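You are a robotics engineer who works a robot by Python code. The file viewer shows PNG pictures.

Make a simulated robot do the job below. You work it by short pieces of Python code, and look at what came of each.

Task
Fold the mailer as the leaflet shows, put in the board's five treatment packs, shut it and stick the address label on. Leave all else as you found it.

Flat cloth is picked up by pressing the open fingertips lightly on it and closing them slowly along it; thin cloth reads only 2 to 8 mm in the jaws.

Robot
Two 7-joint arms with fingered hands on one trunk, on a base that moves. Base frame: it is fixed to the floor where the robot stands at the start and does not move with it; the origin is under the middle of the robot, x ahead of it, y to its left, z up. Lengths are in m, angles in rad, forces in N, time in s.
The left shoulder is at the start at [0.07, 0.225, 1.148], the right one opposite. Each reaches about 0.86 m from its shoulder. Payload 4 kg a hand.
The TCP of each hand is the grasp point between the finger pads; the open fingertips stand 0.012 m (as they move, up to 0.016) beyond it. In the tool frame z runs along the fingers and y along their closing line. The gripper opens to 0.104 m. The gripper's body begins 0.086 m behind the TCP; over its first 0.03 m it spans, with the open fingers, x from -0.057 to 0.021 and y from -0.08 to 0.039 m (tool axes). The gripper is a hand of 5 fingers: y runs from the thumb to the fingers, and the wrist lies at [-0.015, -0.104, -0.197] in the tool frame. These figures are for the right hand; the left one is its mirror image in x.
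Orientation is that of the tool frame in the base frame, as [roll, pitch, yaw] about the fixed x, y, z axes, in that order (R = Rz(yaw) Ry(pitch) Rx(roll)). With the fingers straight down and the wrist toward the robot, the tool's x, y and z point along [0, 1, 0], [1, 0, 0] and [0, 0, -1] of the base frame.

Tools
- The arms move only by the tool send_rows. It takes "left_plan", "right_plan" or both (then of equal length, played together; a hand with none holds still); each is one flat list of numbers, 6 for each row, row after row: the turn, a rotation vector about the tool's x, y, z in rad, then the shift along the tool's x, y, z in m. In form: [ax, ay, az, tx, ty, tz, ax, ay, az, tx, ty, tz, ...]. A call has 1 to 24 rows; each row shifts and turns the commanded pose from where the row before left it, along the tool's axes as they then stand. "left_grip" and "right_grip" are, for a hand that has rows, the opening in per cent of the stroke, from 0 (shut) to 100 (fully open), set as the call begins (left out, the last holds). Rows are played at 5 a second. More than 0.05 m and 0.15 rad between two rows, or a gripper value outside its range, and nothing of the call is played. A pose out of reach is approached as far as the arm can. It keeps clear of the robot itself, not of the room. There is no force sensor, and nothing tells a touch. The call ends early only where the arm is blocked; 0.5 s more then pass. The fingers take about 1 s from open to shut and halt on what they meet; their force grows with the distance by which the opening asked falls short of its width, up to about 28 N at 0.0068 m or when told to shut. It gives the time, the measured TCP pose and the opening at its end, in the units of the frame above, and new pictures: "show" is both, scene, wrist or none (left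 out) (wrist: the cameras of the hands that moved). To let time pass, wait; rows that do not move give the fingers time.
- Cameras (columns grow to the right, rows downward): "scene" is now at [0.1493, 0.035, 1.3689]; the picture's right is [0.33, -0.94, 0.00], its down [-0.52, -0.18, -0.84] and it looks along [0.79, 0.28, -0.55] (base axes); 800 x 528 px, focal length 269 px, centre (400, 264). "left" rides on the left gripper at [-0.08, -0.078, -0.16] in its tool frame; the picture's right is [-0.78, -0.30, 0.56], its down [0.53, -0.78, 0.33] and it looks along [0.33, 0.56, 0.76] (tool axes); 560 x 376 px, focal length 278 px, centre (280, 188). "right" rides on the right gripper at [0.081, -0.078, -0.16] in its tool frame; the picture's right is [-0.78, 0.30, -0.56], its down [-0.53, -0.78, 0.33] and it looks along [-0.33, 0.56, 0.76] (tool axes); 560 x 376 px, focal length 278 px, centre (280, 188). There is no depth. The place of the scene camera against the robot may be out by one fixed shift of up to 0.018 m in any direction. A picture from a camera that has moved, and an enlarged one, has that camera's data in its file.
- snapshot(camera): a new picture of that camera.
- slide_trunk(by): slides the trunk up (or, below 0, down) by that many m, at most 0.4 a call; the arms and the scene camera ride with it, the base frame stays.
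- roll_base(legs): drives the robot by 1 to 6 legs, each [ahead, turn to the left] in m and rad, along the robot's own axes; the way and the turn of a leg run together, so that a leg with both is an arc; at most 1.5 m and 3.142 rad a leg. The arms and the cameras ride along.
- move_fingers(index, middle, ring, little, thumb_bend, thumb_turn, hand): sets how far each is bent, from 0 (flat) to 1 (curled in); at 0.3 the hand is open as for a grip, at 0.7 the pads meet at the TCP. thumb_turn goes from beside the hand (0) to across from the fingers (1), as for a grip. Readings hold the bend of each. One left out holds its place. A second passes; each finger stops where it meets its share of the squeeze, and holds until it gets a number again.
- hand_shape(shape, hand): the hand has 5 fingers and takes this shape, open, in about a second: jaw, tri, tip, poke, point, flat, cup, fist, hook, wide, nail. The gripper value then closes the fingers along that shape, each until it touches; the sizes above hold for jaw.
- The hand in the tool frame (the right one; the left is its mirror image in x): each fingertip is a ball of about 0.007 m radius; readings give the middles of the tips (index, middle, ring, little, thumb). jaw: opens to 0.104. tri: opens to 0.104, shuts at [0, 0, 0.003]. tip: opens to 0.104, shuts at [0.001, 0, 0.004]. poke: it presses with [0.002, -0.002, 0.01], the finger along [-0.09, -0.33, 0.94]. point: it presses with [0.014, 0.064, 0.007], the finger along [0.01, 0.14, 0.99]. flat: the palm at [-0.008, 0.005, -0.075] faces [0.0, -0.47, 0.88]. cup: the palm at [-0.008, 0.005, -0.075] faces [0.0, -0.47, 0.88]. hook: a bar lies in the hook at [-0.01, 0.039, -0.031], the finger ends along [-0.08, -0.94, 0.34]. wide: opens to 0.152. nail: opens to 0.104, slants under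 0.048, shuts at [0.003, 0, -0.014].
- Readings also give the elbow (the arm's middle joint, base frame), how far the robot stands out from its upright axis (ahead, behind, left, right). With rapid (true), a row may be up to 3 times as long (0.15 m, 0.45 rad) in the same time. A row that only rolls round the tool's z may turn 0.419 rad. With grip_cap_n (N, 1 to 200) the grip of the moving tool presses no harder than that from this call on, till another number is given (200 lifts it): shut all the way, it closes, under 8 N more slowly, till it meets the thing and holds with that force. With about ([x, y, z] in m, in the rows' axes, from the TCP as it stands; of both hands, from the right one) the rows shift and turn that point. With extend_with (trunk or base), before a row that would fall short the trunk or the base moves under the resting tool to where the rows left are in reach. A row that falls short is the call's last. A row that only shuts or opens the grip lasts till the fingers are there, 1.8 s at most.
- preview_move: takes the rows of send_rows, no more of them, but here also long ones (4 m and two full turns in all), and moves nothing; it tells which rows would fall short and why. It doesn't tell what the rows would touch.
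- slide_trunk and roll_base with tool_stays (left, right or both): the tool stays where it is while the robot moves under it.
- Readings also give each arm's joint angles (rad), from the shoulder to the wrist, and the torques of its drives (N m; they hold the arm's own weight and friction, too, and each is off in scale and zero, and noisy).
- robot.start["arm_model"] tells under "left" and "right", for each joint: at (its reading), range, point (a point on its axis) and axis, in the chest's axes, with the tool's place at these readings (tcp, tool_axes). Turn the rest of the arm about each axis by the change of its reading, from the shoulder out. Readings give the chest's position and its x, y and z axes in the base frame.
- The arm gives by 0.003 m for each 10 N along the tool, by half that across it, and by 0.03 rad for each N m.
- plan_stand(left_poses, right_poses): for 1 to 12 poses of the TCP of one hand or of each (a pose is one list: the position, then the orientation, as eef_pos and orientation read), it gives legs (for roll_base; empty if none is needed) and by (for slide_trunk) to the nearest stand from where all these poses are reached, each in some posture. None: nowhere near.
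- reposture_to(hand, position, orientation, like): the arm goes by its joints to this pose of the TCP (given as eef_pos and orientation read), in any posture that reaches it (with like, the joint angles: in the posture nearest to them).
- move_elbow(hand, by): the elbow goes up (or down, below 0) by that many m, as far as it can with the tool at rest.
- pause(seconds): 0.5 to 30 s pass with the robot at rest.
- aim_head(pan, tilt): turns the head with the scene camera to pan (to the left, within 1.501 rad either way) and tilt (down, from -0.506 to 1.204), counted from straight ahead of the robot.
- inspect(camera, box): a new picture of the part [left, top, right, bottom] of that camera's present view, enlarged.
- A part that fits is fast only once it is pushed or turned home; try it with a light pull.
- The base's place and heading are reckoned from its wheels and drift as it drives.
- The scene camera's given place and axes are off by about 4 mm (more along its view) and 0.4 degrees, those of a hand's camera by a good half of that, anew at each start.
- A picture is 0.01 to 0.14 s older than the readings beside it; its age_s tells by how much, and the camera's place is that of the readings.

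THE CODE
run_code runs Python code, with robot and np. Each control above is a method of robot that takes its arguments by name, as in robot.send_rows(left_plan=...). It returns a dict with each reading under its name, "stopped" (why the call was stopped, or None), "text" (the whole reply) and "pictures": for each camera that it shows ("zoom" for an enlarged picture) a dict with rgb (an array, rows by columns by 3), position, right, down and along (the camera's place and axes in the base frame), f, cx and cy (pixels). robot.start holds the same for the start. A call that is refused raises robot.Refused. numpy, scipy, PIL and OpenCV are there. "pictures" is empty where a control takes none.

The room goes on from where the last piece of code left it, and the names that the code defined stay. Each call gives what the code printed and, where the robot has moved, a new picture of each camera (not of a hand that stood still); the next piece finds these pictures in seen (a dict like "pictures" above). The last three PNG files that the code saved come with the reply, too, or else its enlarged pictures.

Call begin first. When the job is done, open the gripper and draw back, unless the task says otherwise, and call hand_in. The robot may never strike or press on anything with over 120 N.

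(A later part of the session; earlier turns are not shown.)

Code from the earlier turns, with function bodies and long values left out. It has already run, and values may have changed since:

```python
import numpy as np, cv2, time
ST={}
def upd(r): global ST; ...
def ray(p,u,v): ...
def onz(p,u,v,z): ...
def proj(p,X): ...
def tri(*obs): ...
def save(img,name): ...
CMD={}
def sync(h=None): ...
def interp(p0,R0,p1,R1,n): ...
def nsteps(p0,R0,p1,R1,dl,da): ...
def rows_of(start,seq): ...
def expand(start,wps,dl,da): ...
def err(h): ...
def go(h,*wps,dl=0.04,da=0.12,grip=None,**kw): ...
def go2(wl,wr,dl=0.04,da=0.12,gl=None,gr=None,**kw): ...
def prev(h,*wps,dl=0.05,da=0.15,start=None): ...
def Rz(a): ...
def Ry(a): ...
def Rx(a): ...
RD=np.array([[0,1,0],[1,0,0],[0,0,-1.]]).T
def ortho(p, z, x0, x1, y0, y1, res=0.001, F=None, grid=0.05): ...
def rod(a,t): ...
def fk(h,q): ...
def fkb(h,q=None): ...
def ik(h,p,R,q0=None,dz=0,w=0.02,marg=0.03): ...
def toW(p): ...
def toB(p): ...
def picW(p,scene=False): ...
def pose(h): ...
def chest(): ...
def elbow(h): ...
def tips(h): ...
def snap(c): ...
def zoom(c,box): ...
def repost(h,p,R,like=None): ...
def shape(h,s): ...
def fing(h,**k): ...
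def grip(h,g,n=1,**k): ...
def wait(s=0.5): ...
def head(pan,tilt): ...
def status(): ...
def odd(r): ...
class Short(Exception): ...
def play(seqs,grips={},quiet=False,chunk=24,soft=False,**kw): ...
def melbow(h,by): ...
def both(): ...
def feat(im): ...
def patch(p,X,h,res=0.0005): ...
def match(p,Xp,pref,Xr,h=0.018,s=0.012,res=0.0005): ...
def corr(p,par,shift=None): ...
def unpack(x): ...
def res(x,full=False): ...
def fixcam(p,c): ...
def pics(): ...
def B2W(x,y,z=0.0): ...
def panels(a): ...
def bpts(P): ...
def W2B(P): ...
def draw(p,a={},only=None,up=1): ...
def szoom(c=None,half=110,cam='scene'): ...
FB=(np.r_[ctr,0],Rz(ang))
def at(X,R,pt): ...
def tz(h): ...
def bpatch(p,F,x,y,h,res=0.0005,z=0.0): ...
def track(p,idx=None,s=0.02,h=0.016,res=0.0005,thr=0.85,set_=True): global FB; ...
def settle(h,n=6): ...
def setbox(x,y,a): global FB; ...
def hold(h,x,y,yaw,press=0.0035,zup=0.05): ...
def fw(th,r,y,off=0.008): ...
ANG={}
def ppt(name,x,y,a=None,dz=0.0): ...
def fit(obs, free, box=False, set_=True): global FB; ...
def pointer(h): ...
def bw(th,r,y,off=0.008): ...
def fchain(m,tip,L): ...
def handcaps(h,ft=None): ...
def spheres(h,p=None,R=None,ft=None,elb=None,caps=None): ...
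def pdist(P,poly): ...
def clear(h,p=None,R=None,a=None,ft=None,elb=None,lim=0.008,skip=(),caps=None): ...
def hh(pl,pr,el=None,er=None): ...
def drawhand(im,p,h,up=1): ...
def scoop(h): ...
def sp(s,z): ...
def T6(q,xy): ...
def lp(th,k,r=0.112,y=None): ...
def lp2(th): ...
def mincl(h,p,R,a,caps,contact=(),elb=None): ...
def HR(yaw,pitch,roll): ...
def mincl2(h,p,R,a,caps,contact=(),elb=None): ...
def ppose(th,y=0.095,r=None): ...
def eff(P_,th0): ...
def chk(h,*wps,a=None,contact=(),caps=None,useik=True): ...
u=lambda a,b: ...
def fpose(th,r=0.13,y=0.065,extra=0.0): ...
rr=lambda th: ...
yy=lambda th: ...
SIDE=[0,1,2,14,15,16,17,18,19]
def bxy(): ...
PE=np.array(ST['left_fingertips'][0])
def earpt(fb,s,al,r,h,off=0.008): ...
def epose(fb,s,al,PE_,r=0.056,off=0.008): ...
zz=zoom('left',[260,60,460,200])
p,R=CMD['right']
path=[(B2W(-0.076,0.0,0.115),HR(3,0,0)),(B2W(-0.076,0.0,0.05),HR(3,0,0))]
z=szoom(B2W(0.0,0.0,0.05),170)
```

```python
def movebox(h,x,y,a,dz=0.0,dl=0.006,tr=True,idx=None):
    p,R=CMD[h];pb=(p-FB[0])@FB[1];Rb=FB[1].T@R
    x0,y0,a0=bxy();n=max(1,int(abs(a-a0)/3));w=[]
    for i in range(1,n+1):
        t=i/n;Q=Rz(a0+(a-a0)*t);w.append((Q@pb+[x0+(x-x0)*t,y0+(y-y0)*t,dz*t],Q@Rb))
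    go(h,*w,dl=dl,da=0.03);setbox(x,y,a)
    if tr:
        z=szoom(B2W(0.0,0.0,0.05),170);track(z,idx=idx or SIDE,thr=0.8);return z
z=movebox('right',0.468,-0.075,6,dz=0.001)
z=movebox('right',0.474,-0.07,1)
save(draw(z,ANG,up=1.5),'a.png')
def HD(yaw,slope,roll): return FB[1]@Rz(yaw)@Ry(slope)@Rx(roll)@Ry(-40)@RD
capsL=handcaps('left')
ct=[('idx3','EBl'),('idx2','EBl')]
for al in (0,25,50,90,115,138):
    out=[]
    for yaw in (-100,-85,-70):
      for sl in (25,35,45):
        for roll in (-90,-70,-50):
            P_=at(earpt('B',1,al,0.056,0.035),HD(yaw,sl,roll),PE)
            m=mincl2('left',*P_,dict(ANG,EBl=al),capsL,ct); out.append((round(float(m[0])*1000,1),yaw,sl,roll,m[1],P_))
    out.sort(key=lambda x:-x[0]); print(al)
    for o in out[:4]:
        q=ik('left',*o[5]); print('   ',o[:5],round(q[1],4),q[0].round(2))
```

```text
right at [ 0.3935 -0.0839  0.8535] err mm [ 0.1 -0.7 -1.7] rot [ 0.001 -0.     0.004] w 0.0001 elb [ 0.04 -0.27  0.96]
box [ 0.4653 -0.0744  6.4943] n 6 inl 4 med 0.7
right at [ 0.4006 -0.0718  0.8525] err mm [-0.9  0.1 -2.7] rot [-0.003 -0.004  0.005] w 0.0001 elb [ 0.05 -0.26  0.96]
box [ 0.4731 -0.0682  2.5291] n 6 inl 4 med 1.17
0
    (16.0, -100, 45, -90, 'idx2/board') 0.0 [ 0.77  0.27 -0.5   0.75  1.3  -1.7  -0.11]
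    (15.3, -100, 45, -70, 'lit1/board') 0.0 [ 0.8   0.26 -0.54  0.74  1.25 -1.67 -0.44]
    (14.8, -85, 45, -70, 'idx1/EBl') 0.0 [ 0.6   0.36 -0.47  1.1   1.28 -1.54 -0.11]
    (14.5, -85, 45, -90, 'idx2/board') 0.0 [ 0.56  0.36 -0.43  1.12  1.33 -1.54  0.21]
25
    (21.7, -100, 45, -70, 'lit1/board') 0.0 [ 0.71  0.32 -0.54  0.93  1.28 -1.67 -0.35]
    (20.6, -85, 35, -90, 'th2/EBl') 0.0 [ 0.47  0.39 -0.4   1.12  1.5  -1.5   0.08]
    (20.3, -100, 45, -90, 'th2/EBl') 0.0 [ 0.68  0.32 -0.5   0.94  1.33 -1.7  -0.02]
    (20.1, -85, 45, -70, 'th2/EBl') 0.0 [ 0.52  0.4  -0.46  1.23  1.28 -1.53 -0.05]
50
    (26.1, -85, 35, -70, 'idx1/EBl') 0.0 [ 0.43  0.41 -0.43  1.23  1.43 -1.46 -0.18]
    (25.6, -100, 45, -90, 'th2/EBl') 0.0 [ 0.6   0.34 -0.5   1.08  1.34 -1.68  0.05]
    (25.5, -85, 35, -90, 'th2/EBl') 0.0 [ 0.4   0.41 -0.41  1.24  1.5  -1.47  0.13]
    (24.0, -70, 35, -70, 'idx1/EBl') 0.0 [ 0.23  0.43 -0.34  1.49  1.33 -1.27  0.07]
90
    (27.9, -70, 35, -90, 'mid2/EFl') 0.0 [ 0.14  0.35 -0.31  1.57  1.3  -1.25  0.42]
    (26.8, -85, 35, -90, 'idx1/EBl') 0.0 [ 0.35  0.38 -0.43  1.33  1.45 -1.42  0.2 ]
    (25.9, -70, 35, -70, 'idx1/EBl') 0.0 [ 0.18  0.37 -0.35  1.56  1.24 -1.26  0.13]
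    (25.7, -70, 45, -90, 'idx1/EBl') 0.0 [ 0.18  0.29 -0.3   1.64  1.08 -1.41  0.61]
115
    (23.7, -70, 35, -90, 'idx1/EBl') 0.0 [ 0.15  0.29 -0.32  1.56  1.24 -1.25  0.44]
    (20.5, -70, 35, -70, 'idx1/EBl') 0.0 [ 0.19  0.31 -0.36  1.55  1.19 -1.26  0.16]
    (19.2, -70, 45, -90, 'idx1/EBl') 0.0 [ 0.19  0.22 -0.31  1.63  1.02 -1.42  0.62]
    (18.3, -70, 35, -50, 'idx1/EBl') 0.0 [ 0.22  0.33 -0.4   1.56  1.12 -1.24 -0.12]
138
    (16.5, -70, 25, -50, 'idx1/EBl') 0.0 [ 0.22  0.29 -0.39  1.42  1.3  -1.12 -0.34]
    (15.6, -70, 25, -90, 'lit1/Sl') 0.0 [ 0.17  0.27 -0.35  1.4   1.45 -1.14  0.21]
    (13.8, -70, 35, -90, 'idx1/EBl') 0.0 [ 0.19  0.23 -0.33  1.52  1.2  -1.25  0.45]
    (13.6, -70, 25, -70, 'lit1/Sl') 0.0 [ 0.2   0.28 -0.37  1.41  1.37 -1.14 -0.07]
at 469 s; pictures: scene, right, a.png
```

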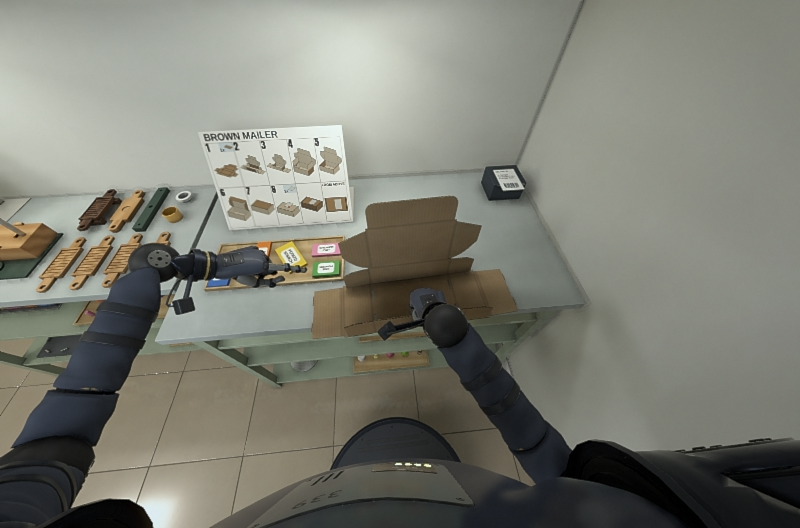

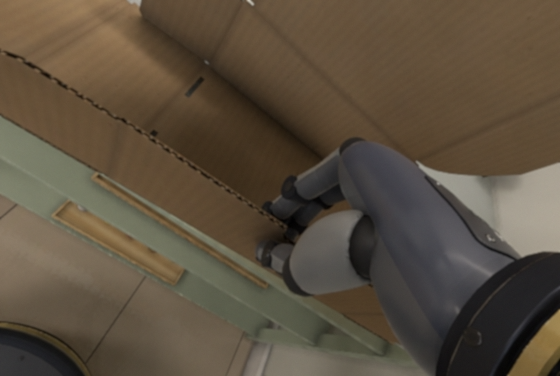

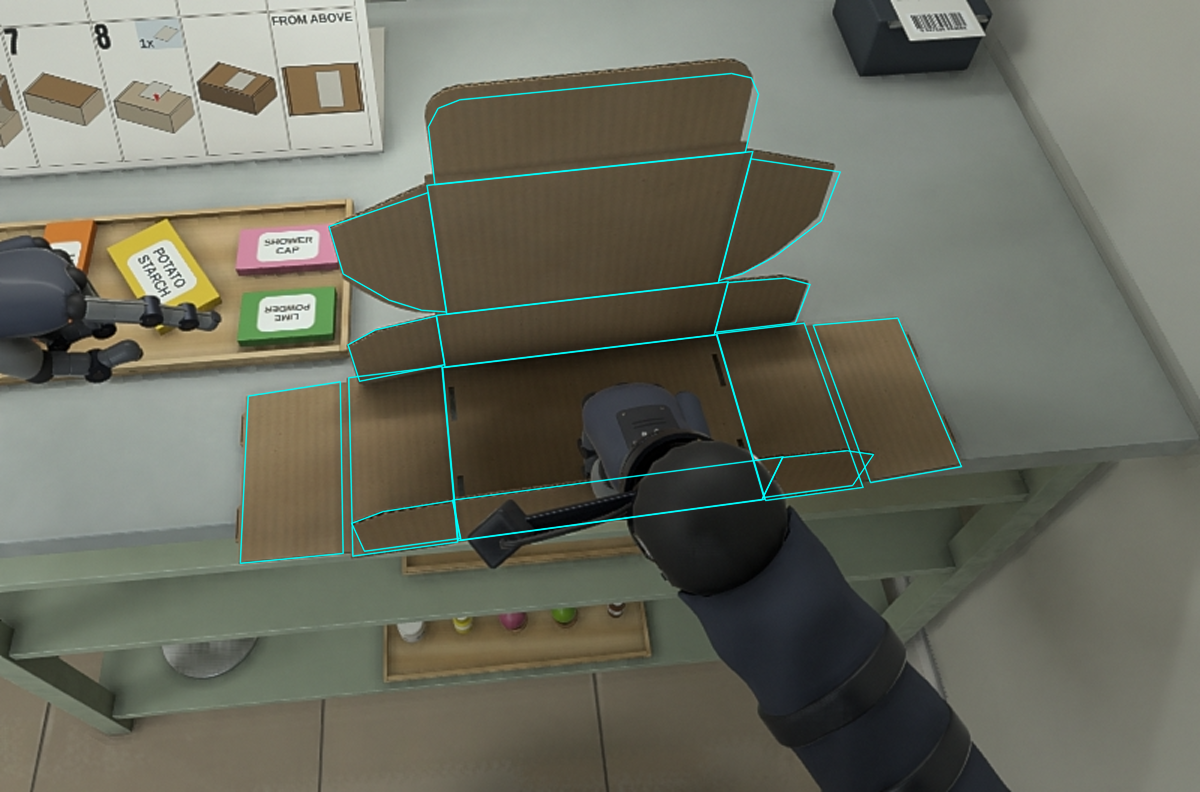

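```python
grip('right',40,n=4)
p,R=CMD['right']; go('right',(p+[0,0,0.07],None),dl=0.025); sync('right')
shape('right','jaw'); grip('right',88,n=3); settle('right')
z=szoom(B2W(0.0,0.0,0.05),170); track(z,idx=SIDE,thr=0.8); ANG.update(B=89,L=0)
path=[(B2W(-0.012,-0.035,0.125),HR(75,0,0)),(B2W(-0.01,-0.035,0.04),HR(78,0,0))]
chk('right',*path); go('right',*path); sync('right')
hold('right',-0.008,-0.035,78,press=0.0095,zup=0.02); print(ST['right_joint torques'])
z=szoom(B2W(0.0,0.0,0.05),170); track(z,idx=SIDE,thr=0.8)
def epose(fb,s,al,PE_,r=0.056,off=0.008):
    KA=[0,45,90,140]
    if fb=='B':
        R=HD(s*np.interp(al,KA,[-92,-85,-72,-62]),np.interp(al,KA,[43,38,35,33]),s*np.interp(al,KA,[-80,-80,-75,-65]));h=np.interp(al,KA,[0.03,0.028,0.028,0.028])
    else:
        R=HD(s*np.interp(al,KA,[-15,-45,-85,-112]),np.interp(al,KA,[32,32,34,36]),0);h=np.interp(al,KA,[0.028,0.028,0.03,0.033])
    return at(earpt(fb,s,al,r,h,off),R,PE_)
P0=epose('B',1,5,PE,off=0.022)
path=[(P0[0]+[0,0.08,0.07],P0[1]),(P0[0]+[0,0.035,0.012],P0[1]),P0]
if chk('left',*path)>0.003:
    go('left',path[0]); sync('left'); go('left',*path[1:],dl=0.015)
    go('left',*[epose('B',1,a,PE) for a in range(5,36,10)],dl=0.008)
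print(ST['left_fingertips'][0],PE)
z=szoom(B2W(0.0,0.06,0.05),130); track(z,idx=SIDE,thr=0.8); save(draw(z,dict(ANG,EBl=35),up=1.5),'a.png')
```

```text
right at [ 0.4003 -0.072   0.8525] err mm [-1.2 -0.1 -2.7] rot [-0.004 -0.001  0.003] w 0.042 elb [ 0.05 -0.26  0.96]
right at [ 0.4013 -0.0722  0.9241] err mm [-0.2 -0.4 -1.1] rot [-0.004 -0.003  0.003] w 0.042 elb [ 0.09 -0.26  0.96]
right at [ 0.4006 -0.0721  0.9227] err mm [-0.7  0.2 -1.4] rot [-0.     0.002 -0.   ] w 0.091 elb [ 0.09 -0.26  0.96]
box [ 0.4728 -0.0685  2.6679] n 6 inl 4 med 0.82
chk right min clear 27.6 mm lit3/B step 20 / 21 ik 0.000 elb y -0.35 z 0.97 q [ 0.36  0.46 -0.48  1.61  1.09 -1.35 -0.97]
right at [ 0.4647 -0.104   0.8441] err mm [ 0.3 -0.  -0.1] rot [ 0.001  0.009 -0.002] w 0.0909 elb [ 0.19 -0.35  1.02]
right at [ 0.4675 -0.1026  0.8125] err mm [1.1 1.2 6.5] rot [ 0.013 -0.015 -0.001] w 0.0896 elb [ 0.18 -0.34  1.02]
tips [-1.2 -0.8  3.3 19.  -2.3]
[5.24, 4.34, 1.54, 2.05, -0.42, -0.1, 0.01]
box [ 0.4713 -0.0686  2.324 ] n 4 inl 3 med 0.51
chk left min clear 6.5 mm idx3/board step 21 / 24 ik 0.000 elb y 0.35 z 1.05 q [ 0.71  0.32 -0.52  0.83  1.37 -1.58 -0.18]
left at [0.4982 0.2392 0.9261] err mm [-0.1 -0.8 -0.9] rot [ 0.003 -0.002 -0.002] w 0.0394 elb [0.27 0.4  1.08]
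left at [0.5004 0.1608 0.8581] err mm [2.  0.8 1.1] rot [ 0.003 -0.003  0.007] w 0.0394 elb [0.28 0.35 1.06]
left at [0.4543 0.1478 0.8532] err mm [2.5 0.4 0.7] rot [0.004 0.001 0.009] w 0.0394 elb [0.22 0.37 1.02]
[-0.0251, 0.0828, -0.0134] [-0.0095  0.0809 -0.0098]
box [ 0.4714 -0.0688  2.2801] n 2 inl 2 med 0.35
at 487 s; pictures: scene, right, left, a.png
```

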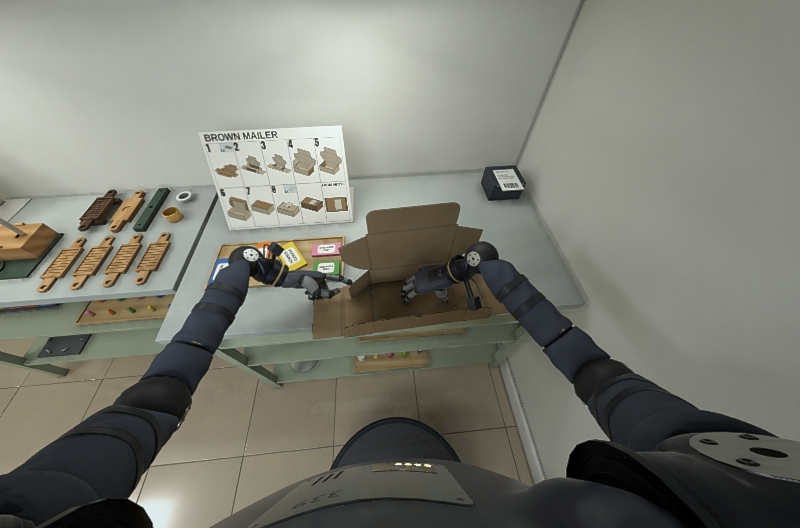

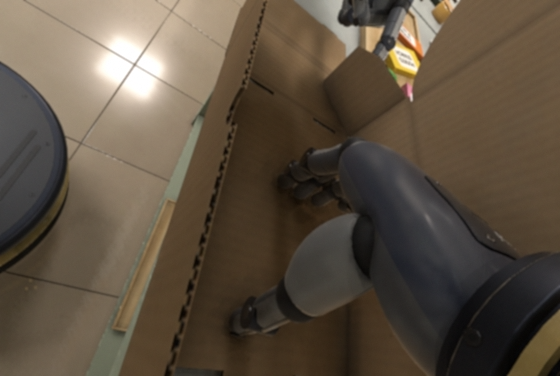

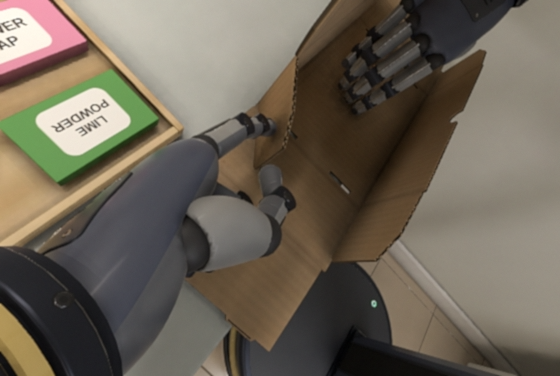

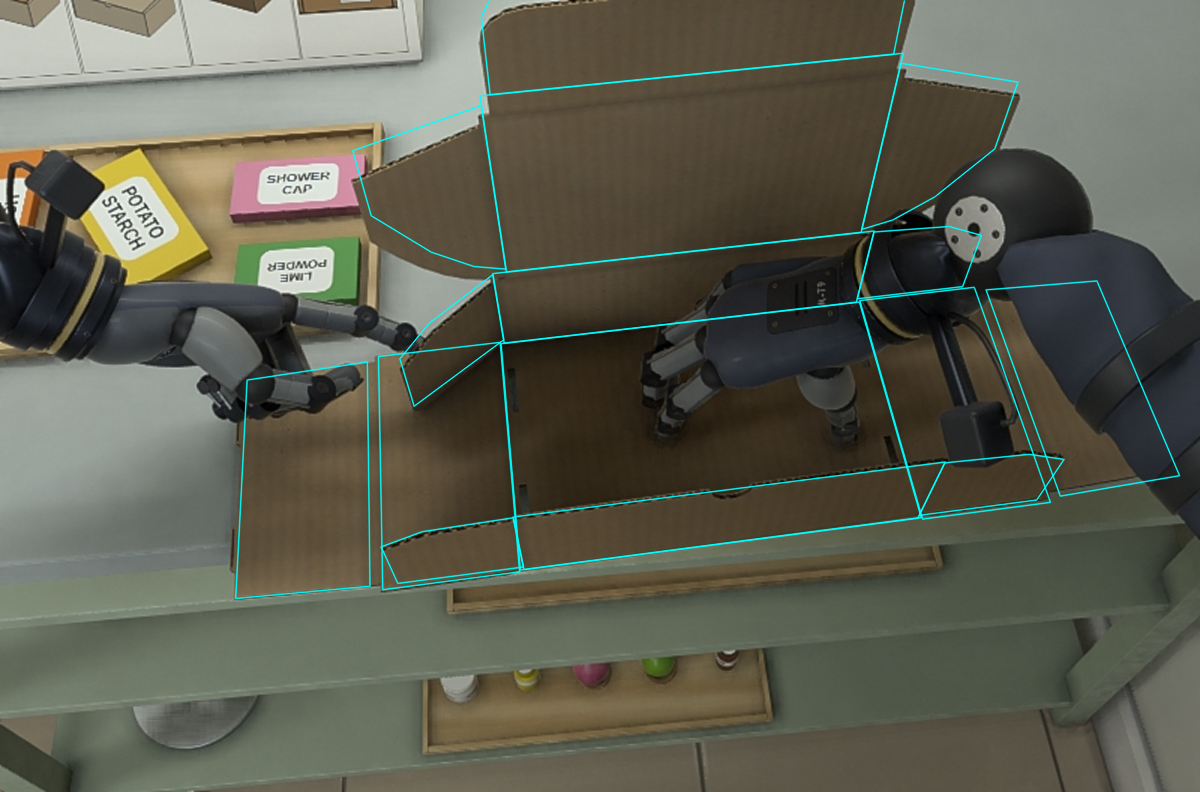

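```python
go('left',*[epose('B',1,a,PE) for a in (44,53,62,71,80)],dl=0.008)
print(ST['left_fingertips'][0],PE,W2B(tips('left')[0]))
z=szoom(B2W(0.0,0.06,0.05),130); track(z,idx=SIDE,thr=0.8); save(draw(z,dict(ANG,EBl=80),up=1.5),'a.png')
```

```text
left at [0.4177 0.1034 0.8464] err mm [0.9 0.3 0.8] rot [-0.001 -0.005  0.011] w 0.0374 elb [0.15 0.38 0.99]
[-0.0396, 0.0764, -0.0172] [-0.0095  0.0809 -0.0098] [0.0211 0.121  0.0583]
box [ 0.4387 -0.0759 -4.0413] n 2 inl 1 med 1.43
at 489 s; pictures: scene, left, a.png
```

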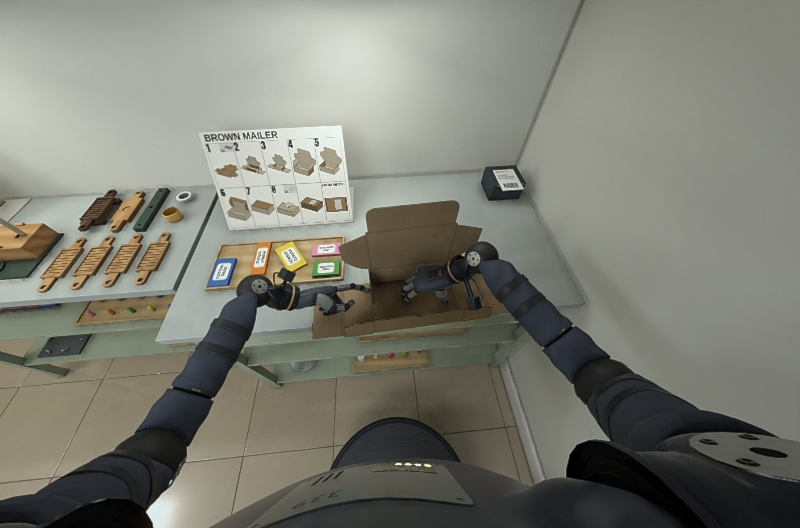

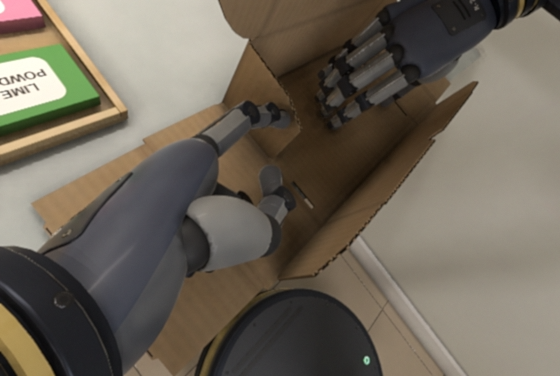

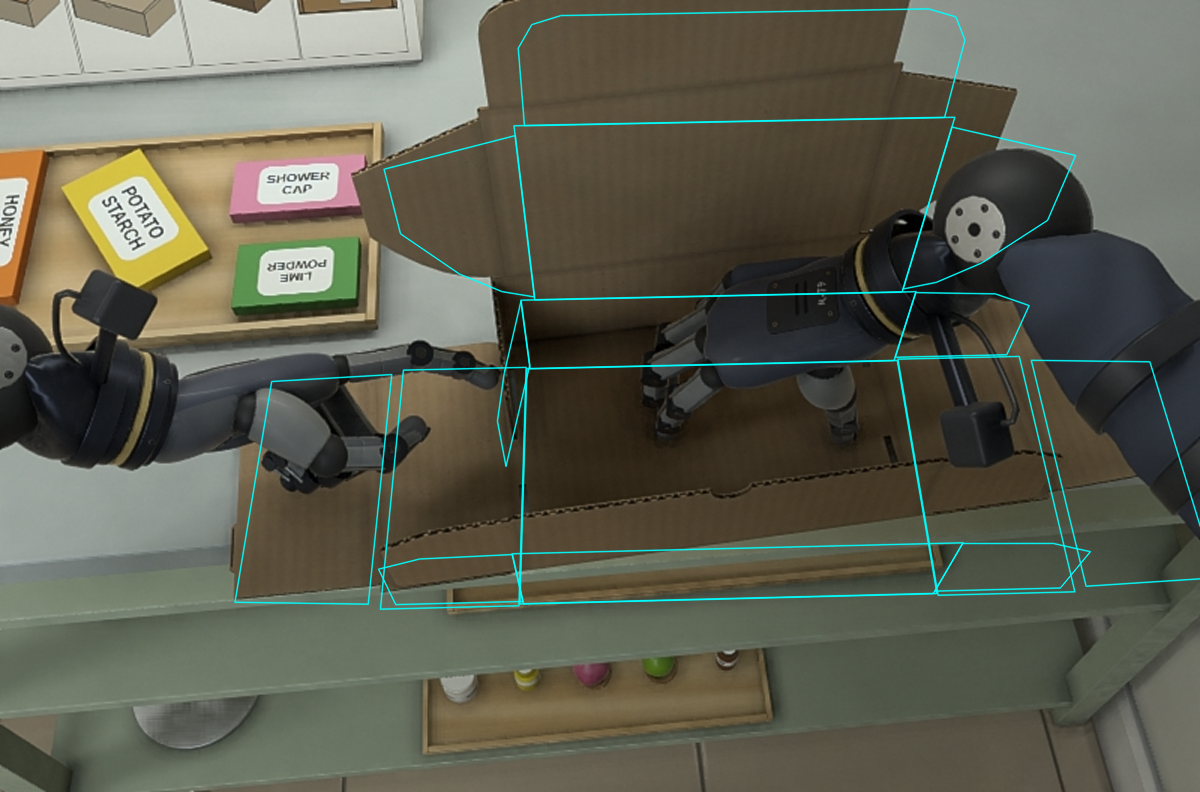

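```python
setbox(0.4714,-0.0688,2.28)
import glob
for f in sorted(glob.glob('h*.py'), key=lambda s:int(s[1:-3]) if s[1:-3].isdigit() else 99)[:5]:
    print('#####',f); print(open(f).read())
```

```text
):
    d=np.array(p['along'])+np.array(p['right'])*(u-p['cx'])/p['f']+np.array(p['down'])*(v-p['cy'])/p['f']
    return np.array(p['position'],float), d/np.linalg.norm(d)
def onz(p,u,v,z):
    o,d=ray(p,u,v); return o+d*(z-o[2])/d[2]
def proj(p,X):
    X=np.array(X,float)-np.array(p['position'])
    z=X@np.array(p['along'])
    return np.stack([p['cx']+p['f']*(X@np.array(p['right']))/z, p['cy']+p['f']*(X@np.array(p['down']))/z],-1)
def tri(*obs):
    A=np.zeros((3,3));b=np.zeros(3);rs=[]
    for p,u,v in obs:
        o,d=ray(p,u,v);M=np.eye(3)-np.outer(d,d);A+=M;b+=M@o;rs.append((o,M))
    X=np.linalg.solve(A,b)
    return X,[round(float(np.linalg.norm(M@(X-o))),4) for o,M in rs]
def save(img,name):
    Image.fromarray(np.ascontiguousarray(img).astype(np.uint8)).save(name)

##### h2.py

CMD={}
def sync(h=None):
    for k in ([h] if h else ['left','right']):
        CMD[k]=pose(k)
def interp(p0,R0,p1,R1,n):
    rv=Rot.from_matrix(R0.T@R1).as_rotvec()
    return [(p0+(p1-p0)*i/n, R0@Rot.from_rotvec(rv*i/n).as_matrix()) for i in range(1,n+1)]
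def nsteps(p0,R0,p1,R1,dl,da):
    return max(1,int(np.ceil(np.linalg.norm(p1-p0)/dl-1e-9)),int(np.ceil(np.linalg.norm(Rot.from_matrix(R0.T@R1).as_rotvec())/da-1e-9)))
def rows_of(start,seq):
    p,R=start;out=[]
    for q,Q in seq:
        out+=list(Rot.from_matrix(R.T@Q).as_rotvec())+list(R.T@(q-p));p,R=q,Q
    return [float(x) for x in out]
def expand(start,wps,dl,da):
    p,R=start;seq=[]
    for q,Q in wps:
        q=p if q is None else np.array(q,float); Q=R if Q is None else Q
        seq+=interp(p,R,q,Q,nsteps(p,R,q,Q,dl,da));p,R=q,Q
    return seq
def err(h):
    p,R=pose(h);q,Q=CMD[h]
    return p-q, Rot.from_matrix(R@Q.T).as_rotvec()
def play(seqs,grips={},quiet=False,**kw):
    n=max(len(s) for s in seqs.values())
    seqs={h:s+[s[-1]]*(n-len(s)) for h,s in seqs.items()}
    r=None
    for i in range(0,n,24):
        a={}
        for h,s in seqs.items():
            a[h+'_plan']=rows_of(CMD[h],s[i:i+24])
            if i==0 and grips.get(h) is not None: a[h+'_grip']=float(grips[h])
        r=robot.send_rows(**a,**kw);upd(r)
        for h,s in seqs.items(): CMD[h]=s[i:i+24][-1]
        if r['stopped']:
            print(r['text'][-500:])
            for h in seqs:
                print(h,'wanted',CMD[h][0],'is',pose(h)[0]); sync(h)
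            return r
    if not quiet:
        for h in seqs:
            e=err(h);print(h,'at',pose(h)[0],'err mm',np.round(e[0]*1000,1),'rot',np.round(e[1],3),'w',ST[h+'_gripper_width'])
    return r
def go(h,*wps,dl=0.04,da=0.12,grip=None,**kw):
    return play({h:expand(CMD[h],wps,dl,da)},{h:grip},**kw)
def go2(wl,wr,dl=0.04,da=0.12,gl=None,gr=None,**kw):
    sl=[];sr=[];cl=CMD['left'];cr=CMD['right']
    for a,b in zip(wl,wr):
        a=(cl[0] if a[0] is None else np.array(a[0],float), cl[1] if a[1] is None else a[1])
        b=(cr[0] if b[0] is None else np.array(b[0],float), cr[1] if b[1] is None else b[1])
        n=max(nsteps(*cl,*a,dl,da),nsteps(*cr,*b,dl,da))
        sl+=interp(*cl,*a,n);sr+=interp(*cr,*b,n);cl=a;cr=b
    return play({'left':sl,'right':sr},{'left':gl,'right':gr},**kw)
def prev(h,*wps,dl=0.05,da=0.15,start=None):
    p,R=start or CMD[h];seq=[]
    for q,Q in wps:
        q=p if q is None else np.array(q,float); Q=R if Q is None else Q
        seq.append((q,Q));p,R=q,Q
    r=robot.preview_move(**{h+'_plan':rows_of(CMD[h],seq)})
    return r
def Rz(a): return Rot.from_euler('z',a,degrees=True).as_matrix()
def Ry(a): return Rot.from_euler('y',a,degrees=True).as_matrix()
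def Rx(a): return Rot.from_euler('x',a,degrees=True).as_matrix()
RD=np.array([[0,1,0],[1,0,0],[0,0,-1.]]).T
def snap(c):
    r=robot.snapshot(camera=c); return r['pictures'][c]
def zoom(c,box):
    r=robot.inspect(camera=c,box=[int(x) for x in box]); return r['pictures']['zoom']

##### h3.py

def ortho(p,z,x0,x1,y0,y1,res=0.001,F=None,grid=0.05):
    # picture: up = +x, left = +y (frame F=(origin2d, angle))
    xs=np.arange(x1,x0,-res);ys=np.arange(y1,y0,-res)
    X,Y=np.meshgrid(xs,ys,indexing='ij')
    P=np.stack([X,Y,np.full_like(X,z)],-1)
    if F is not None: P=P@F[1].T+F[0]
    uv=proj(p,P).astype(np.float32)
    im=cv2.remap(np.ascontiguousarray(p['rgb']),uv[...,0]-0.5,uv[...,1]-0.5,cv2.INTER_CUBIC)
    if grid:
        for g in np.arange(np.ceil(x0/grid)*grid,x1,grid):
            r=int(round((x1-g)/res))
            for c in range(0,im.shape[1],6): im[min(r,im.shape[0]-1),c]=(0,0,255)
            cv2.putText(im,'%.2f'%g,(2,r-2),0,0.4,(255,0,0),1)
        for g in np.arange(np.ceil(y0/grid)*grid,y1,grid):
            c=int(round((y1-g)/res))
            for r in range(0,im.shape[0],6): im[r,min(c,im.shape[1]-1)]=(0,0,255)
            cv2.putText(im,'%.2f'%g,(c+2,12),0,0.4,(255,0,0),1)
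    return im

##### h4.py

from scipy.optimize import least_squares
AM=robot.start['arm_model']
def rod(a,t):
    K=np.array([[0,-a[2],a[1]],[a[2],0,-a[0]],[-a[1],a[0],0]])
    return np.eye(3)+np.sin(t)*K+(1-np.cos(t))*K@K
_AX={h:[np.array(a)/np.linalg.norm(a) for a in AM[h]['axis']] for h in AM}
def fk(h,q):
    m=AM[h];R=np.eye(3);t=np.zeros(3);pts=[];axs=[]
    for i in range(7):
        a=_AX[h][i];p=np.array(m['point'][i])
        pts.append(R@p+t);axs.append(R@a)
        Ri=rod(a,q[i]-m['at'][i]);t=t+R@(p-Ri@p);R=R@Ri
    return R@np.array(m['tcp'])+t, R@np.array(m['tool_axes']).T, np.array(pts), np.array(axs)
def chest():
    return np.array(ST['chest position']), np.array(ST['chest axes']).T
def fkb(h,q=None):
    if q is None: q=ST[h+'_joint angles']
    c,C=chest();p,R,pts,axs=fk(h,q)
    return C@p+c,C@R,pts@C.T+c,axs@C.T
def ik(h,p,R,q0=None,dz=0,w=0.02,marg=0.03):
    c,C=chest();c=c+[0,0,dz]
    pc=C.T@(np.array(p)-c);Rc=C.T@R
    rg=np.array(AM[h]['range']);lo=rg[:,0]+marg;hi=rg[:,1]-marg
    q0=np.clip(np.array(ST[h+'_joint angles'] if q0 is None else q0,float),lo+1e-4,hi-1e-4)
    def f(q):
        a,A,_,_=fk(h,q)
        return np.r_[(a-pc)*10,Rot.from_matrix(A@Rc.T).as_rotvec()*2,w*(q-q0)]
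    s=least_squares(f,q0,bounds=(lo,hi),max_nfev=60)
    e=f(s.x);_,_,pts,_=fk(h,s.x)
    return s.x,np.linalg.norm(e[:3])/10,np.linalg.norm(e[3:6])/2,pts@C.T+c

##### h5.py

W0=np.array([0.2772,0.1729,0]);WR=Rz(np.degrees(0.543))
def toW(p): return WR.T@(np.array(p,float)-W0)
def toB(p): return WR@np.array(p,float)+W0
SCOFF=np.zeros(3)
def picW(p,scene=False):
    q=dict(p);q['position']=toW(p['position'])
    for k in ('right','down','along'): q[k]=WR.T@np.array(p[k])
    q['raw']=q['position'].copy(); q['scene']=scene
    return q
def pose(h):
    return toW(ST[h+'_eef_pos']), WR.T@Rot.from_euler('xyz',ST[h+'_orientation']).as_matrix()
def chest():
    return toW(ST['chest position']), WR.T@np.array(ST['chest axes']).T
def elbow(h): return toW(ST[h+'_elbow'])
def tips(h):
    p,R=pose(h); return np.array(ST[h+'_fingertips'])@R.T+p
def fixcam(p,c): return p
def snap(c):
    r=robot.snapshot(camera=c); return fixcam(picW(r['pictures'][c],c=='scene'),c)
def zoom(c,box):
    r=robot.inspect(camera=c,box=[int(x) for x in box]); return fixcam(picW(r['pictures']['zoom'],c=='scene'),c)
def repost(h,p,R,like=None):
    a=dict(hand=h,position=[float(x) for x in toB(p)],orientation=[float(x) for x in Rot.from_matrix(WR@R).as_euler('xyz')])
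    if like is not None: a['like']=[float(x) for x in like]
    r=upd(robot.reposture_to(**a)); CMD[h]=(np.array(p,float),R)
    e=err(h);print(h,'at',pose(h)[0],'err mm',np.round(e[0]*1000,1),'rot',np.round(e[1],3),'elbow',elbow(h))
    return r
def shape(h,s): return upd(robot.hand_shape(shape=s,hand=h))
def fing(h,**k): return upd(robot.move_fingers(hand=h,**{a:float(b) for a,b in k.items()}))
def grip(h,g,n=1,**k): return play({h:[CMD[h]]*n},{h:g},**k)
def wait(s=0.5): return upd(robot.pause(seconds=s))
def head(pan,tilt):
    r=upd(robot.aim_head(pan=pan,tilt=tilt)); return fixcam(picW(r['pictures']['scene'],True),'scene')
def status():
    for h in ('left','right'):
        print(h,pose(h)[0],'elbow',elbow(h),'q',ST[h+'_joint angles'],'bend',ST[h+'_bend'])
at 489 s; pictures: none, as the robot has not moved
```

```python
import inspect as _insp, dis
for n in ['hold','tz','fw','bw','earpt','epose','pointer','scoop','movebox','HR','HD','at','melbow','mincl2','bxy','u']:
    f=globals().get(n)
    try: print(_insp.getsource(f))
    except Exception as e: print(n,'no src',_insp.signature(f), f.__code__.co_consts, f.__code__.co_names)
status()
a=szoom(half=120); save(a['rgb'],'a.png')
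b=snap('left'); save(b['rgb'],'b.png')
c=snap('right'); save(c['rgb'],'c.png')
print(ANG)
```

```text
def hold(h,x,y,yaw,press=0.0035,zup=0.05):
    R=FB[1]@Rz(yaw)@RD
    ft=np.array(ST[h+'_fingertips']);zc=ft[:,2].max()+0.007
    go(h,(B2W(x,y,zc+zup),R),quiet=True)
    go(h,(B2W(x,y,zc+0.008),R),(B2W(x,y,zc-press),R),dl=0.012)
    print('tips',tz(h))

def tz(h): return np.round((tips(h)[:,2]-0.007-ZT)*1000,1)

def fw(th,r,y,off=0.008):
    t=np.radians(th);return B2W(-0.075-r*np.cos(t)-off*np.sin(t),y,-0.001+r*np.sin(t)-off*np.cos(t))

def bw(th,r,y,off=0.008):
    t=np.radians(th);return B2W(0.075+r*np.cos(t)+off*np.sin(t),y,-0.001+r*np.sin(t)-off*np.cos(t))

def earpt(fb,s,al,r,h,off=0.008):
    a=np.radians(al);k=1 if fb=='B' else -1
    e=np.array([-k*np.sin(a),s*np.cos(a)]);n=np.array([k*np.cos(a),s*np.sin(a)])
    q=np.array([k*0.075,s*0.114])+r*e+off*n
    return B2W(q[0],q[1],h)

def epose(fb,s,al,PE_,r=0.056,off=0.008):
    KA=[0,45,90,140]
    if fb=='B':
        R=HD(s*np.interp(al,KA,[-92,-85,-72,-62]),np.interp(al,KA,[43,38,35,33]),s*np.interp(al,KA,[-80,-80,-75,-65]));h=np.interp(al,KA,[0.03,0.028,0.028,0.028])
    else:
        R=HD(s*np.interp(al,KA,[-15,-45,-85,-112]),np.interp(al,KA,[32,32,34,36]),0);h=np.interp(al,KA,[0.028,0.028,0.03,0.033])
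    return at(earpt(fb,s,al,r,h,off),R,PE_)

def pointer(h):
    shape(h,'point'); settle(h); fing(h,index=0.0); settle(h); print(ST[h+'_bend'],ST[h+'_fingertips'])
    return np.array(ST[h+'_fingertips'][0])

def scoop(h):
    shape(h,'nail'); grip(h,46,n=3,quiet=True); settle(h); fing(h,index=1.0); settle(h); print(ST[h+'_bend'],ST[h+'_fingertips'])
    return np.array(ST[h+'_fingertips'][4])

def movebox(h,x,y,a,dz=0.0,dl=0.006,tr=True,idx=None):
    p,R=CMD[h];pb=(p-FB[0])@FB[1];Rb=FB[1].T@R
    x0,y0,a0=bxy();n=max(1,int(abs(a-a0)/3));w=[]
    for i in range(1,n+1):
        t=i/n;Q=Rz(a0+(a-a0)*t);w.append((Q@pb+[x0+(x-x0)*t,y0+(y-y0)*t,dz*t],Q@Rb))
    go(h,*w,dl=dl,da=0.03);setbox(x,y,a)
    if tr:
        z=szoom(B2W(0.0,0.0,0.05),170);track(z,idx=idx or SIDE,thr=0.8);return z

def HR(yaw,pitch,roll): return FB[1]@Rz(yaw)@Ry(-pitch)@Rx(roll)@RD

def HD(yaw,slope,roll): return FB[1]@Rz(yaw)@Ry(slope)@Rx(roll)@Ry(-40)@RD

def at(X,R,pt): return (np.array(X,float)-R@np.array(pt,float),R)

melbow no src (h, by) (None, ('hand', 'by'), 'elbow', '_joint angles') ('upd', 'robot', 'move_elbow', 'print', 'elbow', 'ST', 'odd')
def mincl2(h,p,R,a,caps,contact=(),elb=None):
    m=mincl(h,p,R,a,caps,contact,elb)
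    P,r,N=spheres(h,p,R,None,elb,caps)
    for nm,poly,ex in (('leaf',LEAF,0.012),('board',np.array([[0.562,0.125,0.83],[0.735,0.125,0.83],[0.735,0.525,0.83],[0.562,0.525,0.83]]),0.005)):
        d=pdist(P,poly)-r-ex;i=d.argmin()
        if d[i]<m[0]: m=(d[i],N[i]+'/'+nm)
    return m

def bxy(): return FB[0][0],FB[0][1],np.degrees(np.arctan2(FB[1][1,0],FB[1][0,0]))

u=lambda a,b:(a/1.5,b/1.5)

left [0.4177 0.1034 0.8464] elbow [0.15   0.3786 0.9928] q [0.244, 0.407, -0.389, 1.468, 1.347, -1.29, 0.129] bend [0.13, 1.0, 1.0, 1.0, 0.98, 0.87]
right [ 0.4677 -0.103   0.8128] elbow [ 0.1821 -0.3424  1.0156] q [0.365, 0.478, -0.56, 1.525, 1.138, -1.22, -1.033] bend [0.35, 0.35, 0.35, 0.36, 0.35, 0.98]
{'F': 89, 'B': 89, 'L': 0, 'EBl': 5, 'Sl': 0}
at 489 s; pictures: a.png, b.png, c.png
```

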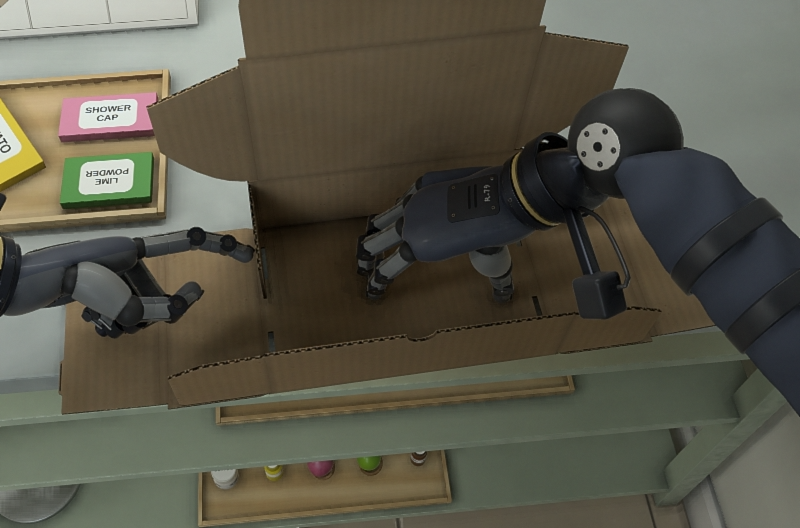

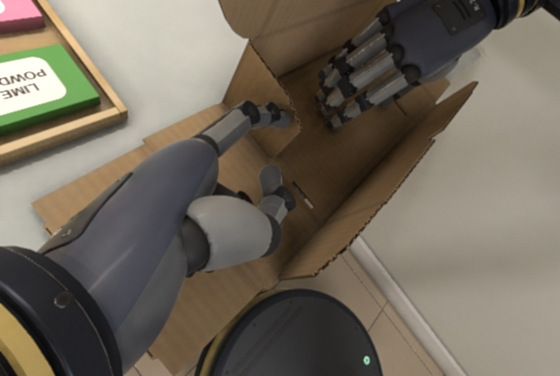

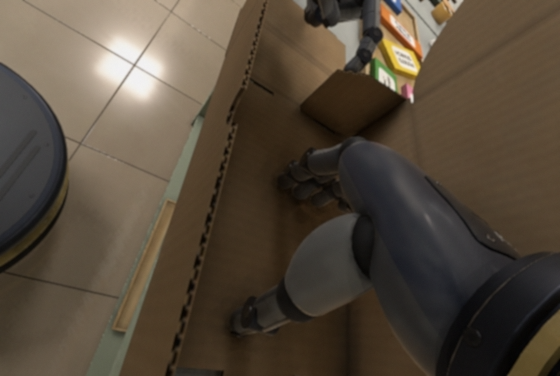

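```python
print(W2B(tips('left')[0]), ST['left_fingertips'][0])
def ep2(s,al,yaw,slope,roll,h,r=0.056,pt=None,fb='B',off=0.008):
    return at(earpt(fb,s,al,r,h,off),HD(yaw,slope,roll),PE if pt is None else pt)
caps=handcaps('left',np.array([PE]+list(ST['left_fingertips'][1:])))
W1=[ep2(1,80,-76,36,-50,0.04),ep2(1,82,-80,38,-25,0.04),ep2(1,84,-82,38,0,0.04)]
W2=[ep2(1,al,np.interp(al,[84,140],[-82,-52]),38,0,0.038) for al in range(92,141,8)]
A=dict(ANG);A['EBl']=140
chk('left',*W1,*W2,a=A,caps=caps,contact=('idx3/EBl',))
for w in W1+W2[::2]:
    print(clear('left',*w,a=A,caps=caps,lim=0.012),hh(w,pose('right')))
```

```text
[0.0211 0.121  0.0583] [-0.0396, 0.0764, -0.0172]
Traceback (most recent call last):
  File "code103", line 8, in <module>
    chk('left',*W1,*W2,a=A,caps=caps,contact=('idx3/EBl',))
    ~~~^^^^^^^^^^^^^^^^^^^^^^^^^^^^^^^^^^^^^^^^^^^^^^^^^^^^
  File "code64", line 6, in mincl2
    m=mincl(h,p,R,a,caps,contact,elb)
  File "code63", line 10, in mincl
    for cn,pn in contact:
        ^^^^^
ValueError: too many values to unpack (expected 2)
at 489 s; pictures: none, as the robot has not moved
```

```python
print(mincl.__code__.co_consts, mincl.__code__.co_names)
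chk('left',*W1,*W2,a=A,caps=caps,contact=(('idx','EBl'),))
for w in W1+W2[::2]:
    print(clear('left',*w,a=A,caps=caps,lim=0.012),hh(w,pose('right')))
```

```text
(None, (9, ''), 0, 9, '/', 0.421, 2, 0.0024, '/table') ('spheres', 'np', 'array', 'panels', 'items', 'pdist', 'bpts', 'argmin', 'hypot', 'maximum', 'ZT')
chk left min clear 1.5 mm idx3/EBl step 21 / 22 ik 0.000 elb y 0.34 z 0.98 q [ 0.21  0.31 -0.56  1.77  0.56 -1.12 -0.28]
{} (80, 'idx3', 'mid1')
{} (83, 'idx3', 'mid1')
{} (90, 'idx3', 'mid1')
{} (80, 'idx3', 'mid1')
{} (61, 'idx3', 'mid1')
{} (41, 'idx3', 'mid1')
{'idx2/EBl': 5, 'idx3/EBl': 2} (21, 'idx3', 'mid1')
at 489 s; pictures: none, as the robot has not moved
```

```python
for w in W1:
    go('left',w,dl=0.02,da=0.1,quiet=True); print(W2B(tips('left')[0]), np.round((np.array(ST['left_fingertips'][0])-PE)*1000,1))
a=szoom(B2W(0.02,0.08,0.04),half=80); save(a['rgb'],'a.png')
```

```text
[0.0072 0.1186 0.0676] [-30.1  -4.5  -7.4]
[-0.0037  0.1233  0.0576] [-30.1  -4.5  -7.4]
[-0.0084  0.1296  0.0483] [-30.1  -4.5  -7.4]
at 494 s; pictures: scene, left, a.png
```

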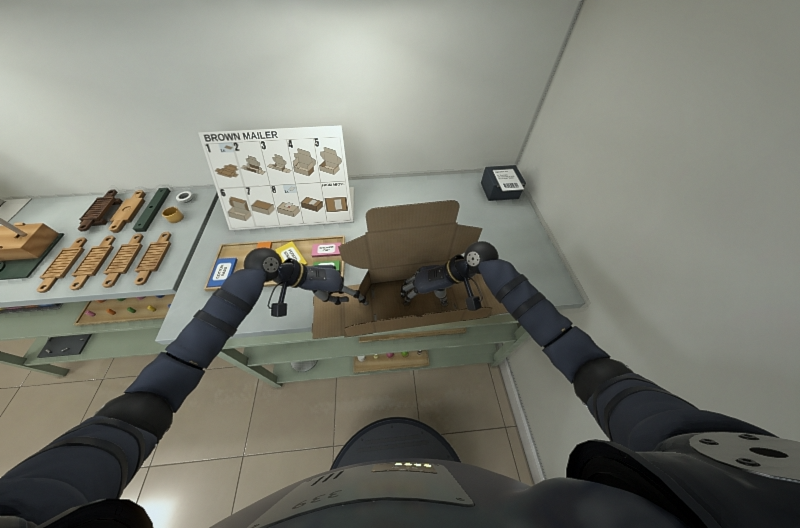

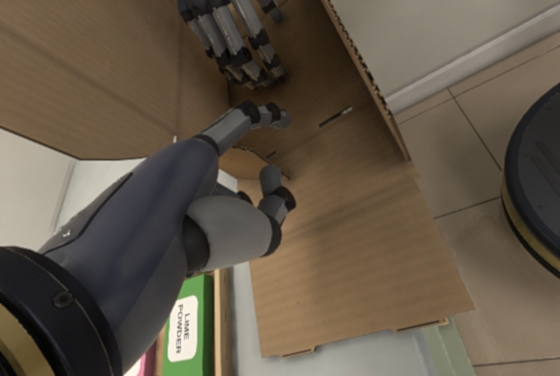

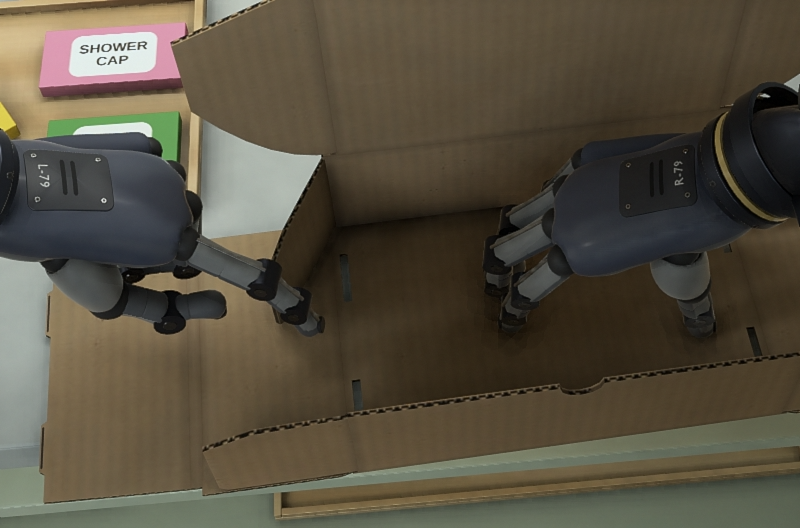

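```python
p,R=CMD['left']
go('left',(p+FB[1]@np.array([-0.01,0.01,0.05]),R),dl=0.015); settle('left')
print(np.round((np.array(ST['left_fingertips'][0])-PE)*1000,1),ST['left_bend'])
a=szoom(B2W(0.02,0.08,0.04),half=80); save(a['rgb'],'a.png')
```

```text
left at [0.4731 0.15   0.8834] err mm [ 2.  -0.2  1.8] rot [-0.005 -0.002  0.003] w 0.0373 elb [0.2  0.41 1.04]
[-30.1  -4.5  -7.4] [0.13, 1.0, 1.0, 1.0, 0.98, 0.87]
at 496 s; pictures: scene, left, a.png
```

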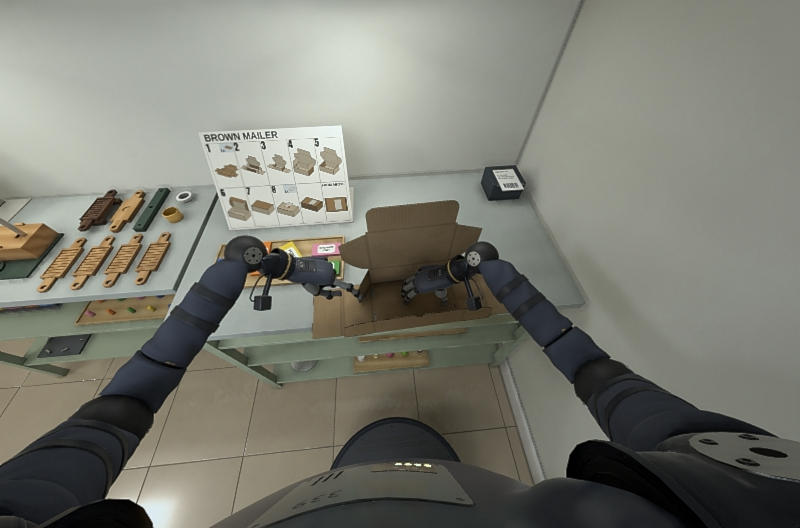

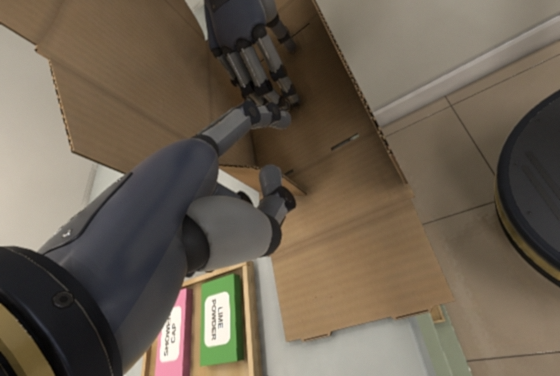

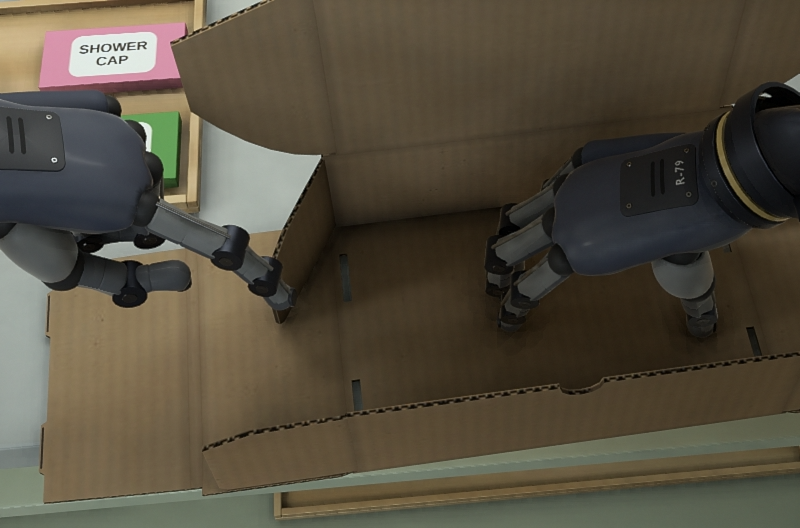

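```python
p,R=CMD['left']
go('left',(p+FB[1]@np.array([-0.02,0.03,0.04]),R),dl=0.03)
PT=scoop('left')
a=szoom(B2W(0.02,0.08,0.04),half=80)
ANG['EBl']=62
save(drawhand(draw(a,ANG,up=1.5),a,'left',1.5),'a.png')
```

```text
left at [0.45   0.1811 0.9238] err mm [0.2 1.7 2.2] rot [-0.005 -0.004  0.003] w 0.0373 elb [0.18 0.44 1.05]
[1.0, 0.93, 0.95, 0.96, 0.39, 1.0] [[-0.005, -0.0055, -0.0573], [0.0086, -0.0036, -0.0476], [0.0251, -0.0063, -0.0565], [0.0361, -0.0082, -0.0618], [-0.0015, -0.0312, -0.0142]]
at 503 s; pictures: scene, left, a.png
```

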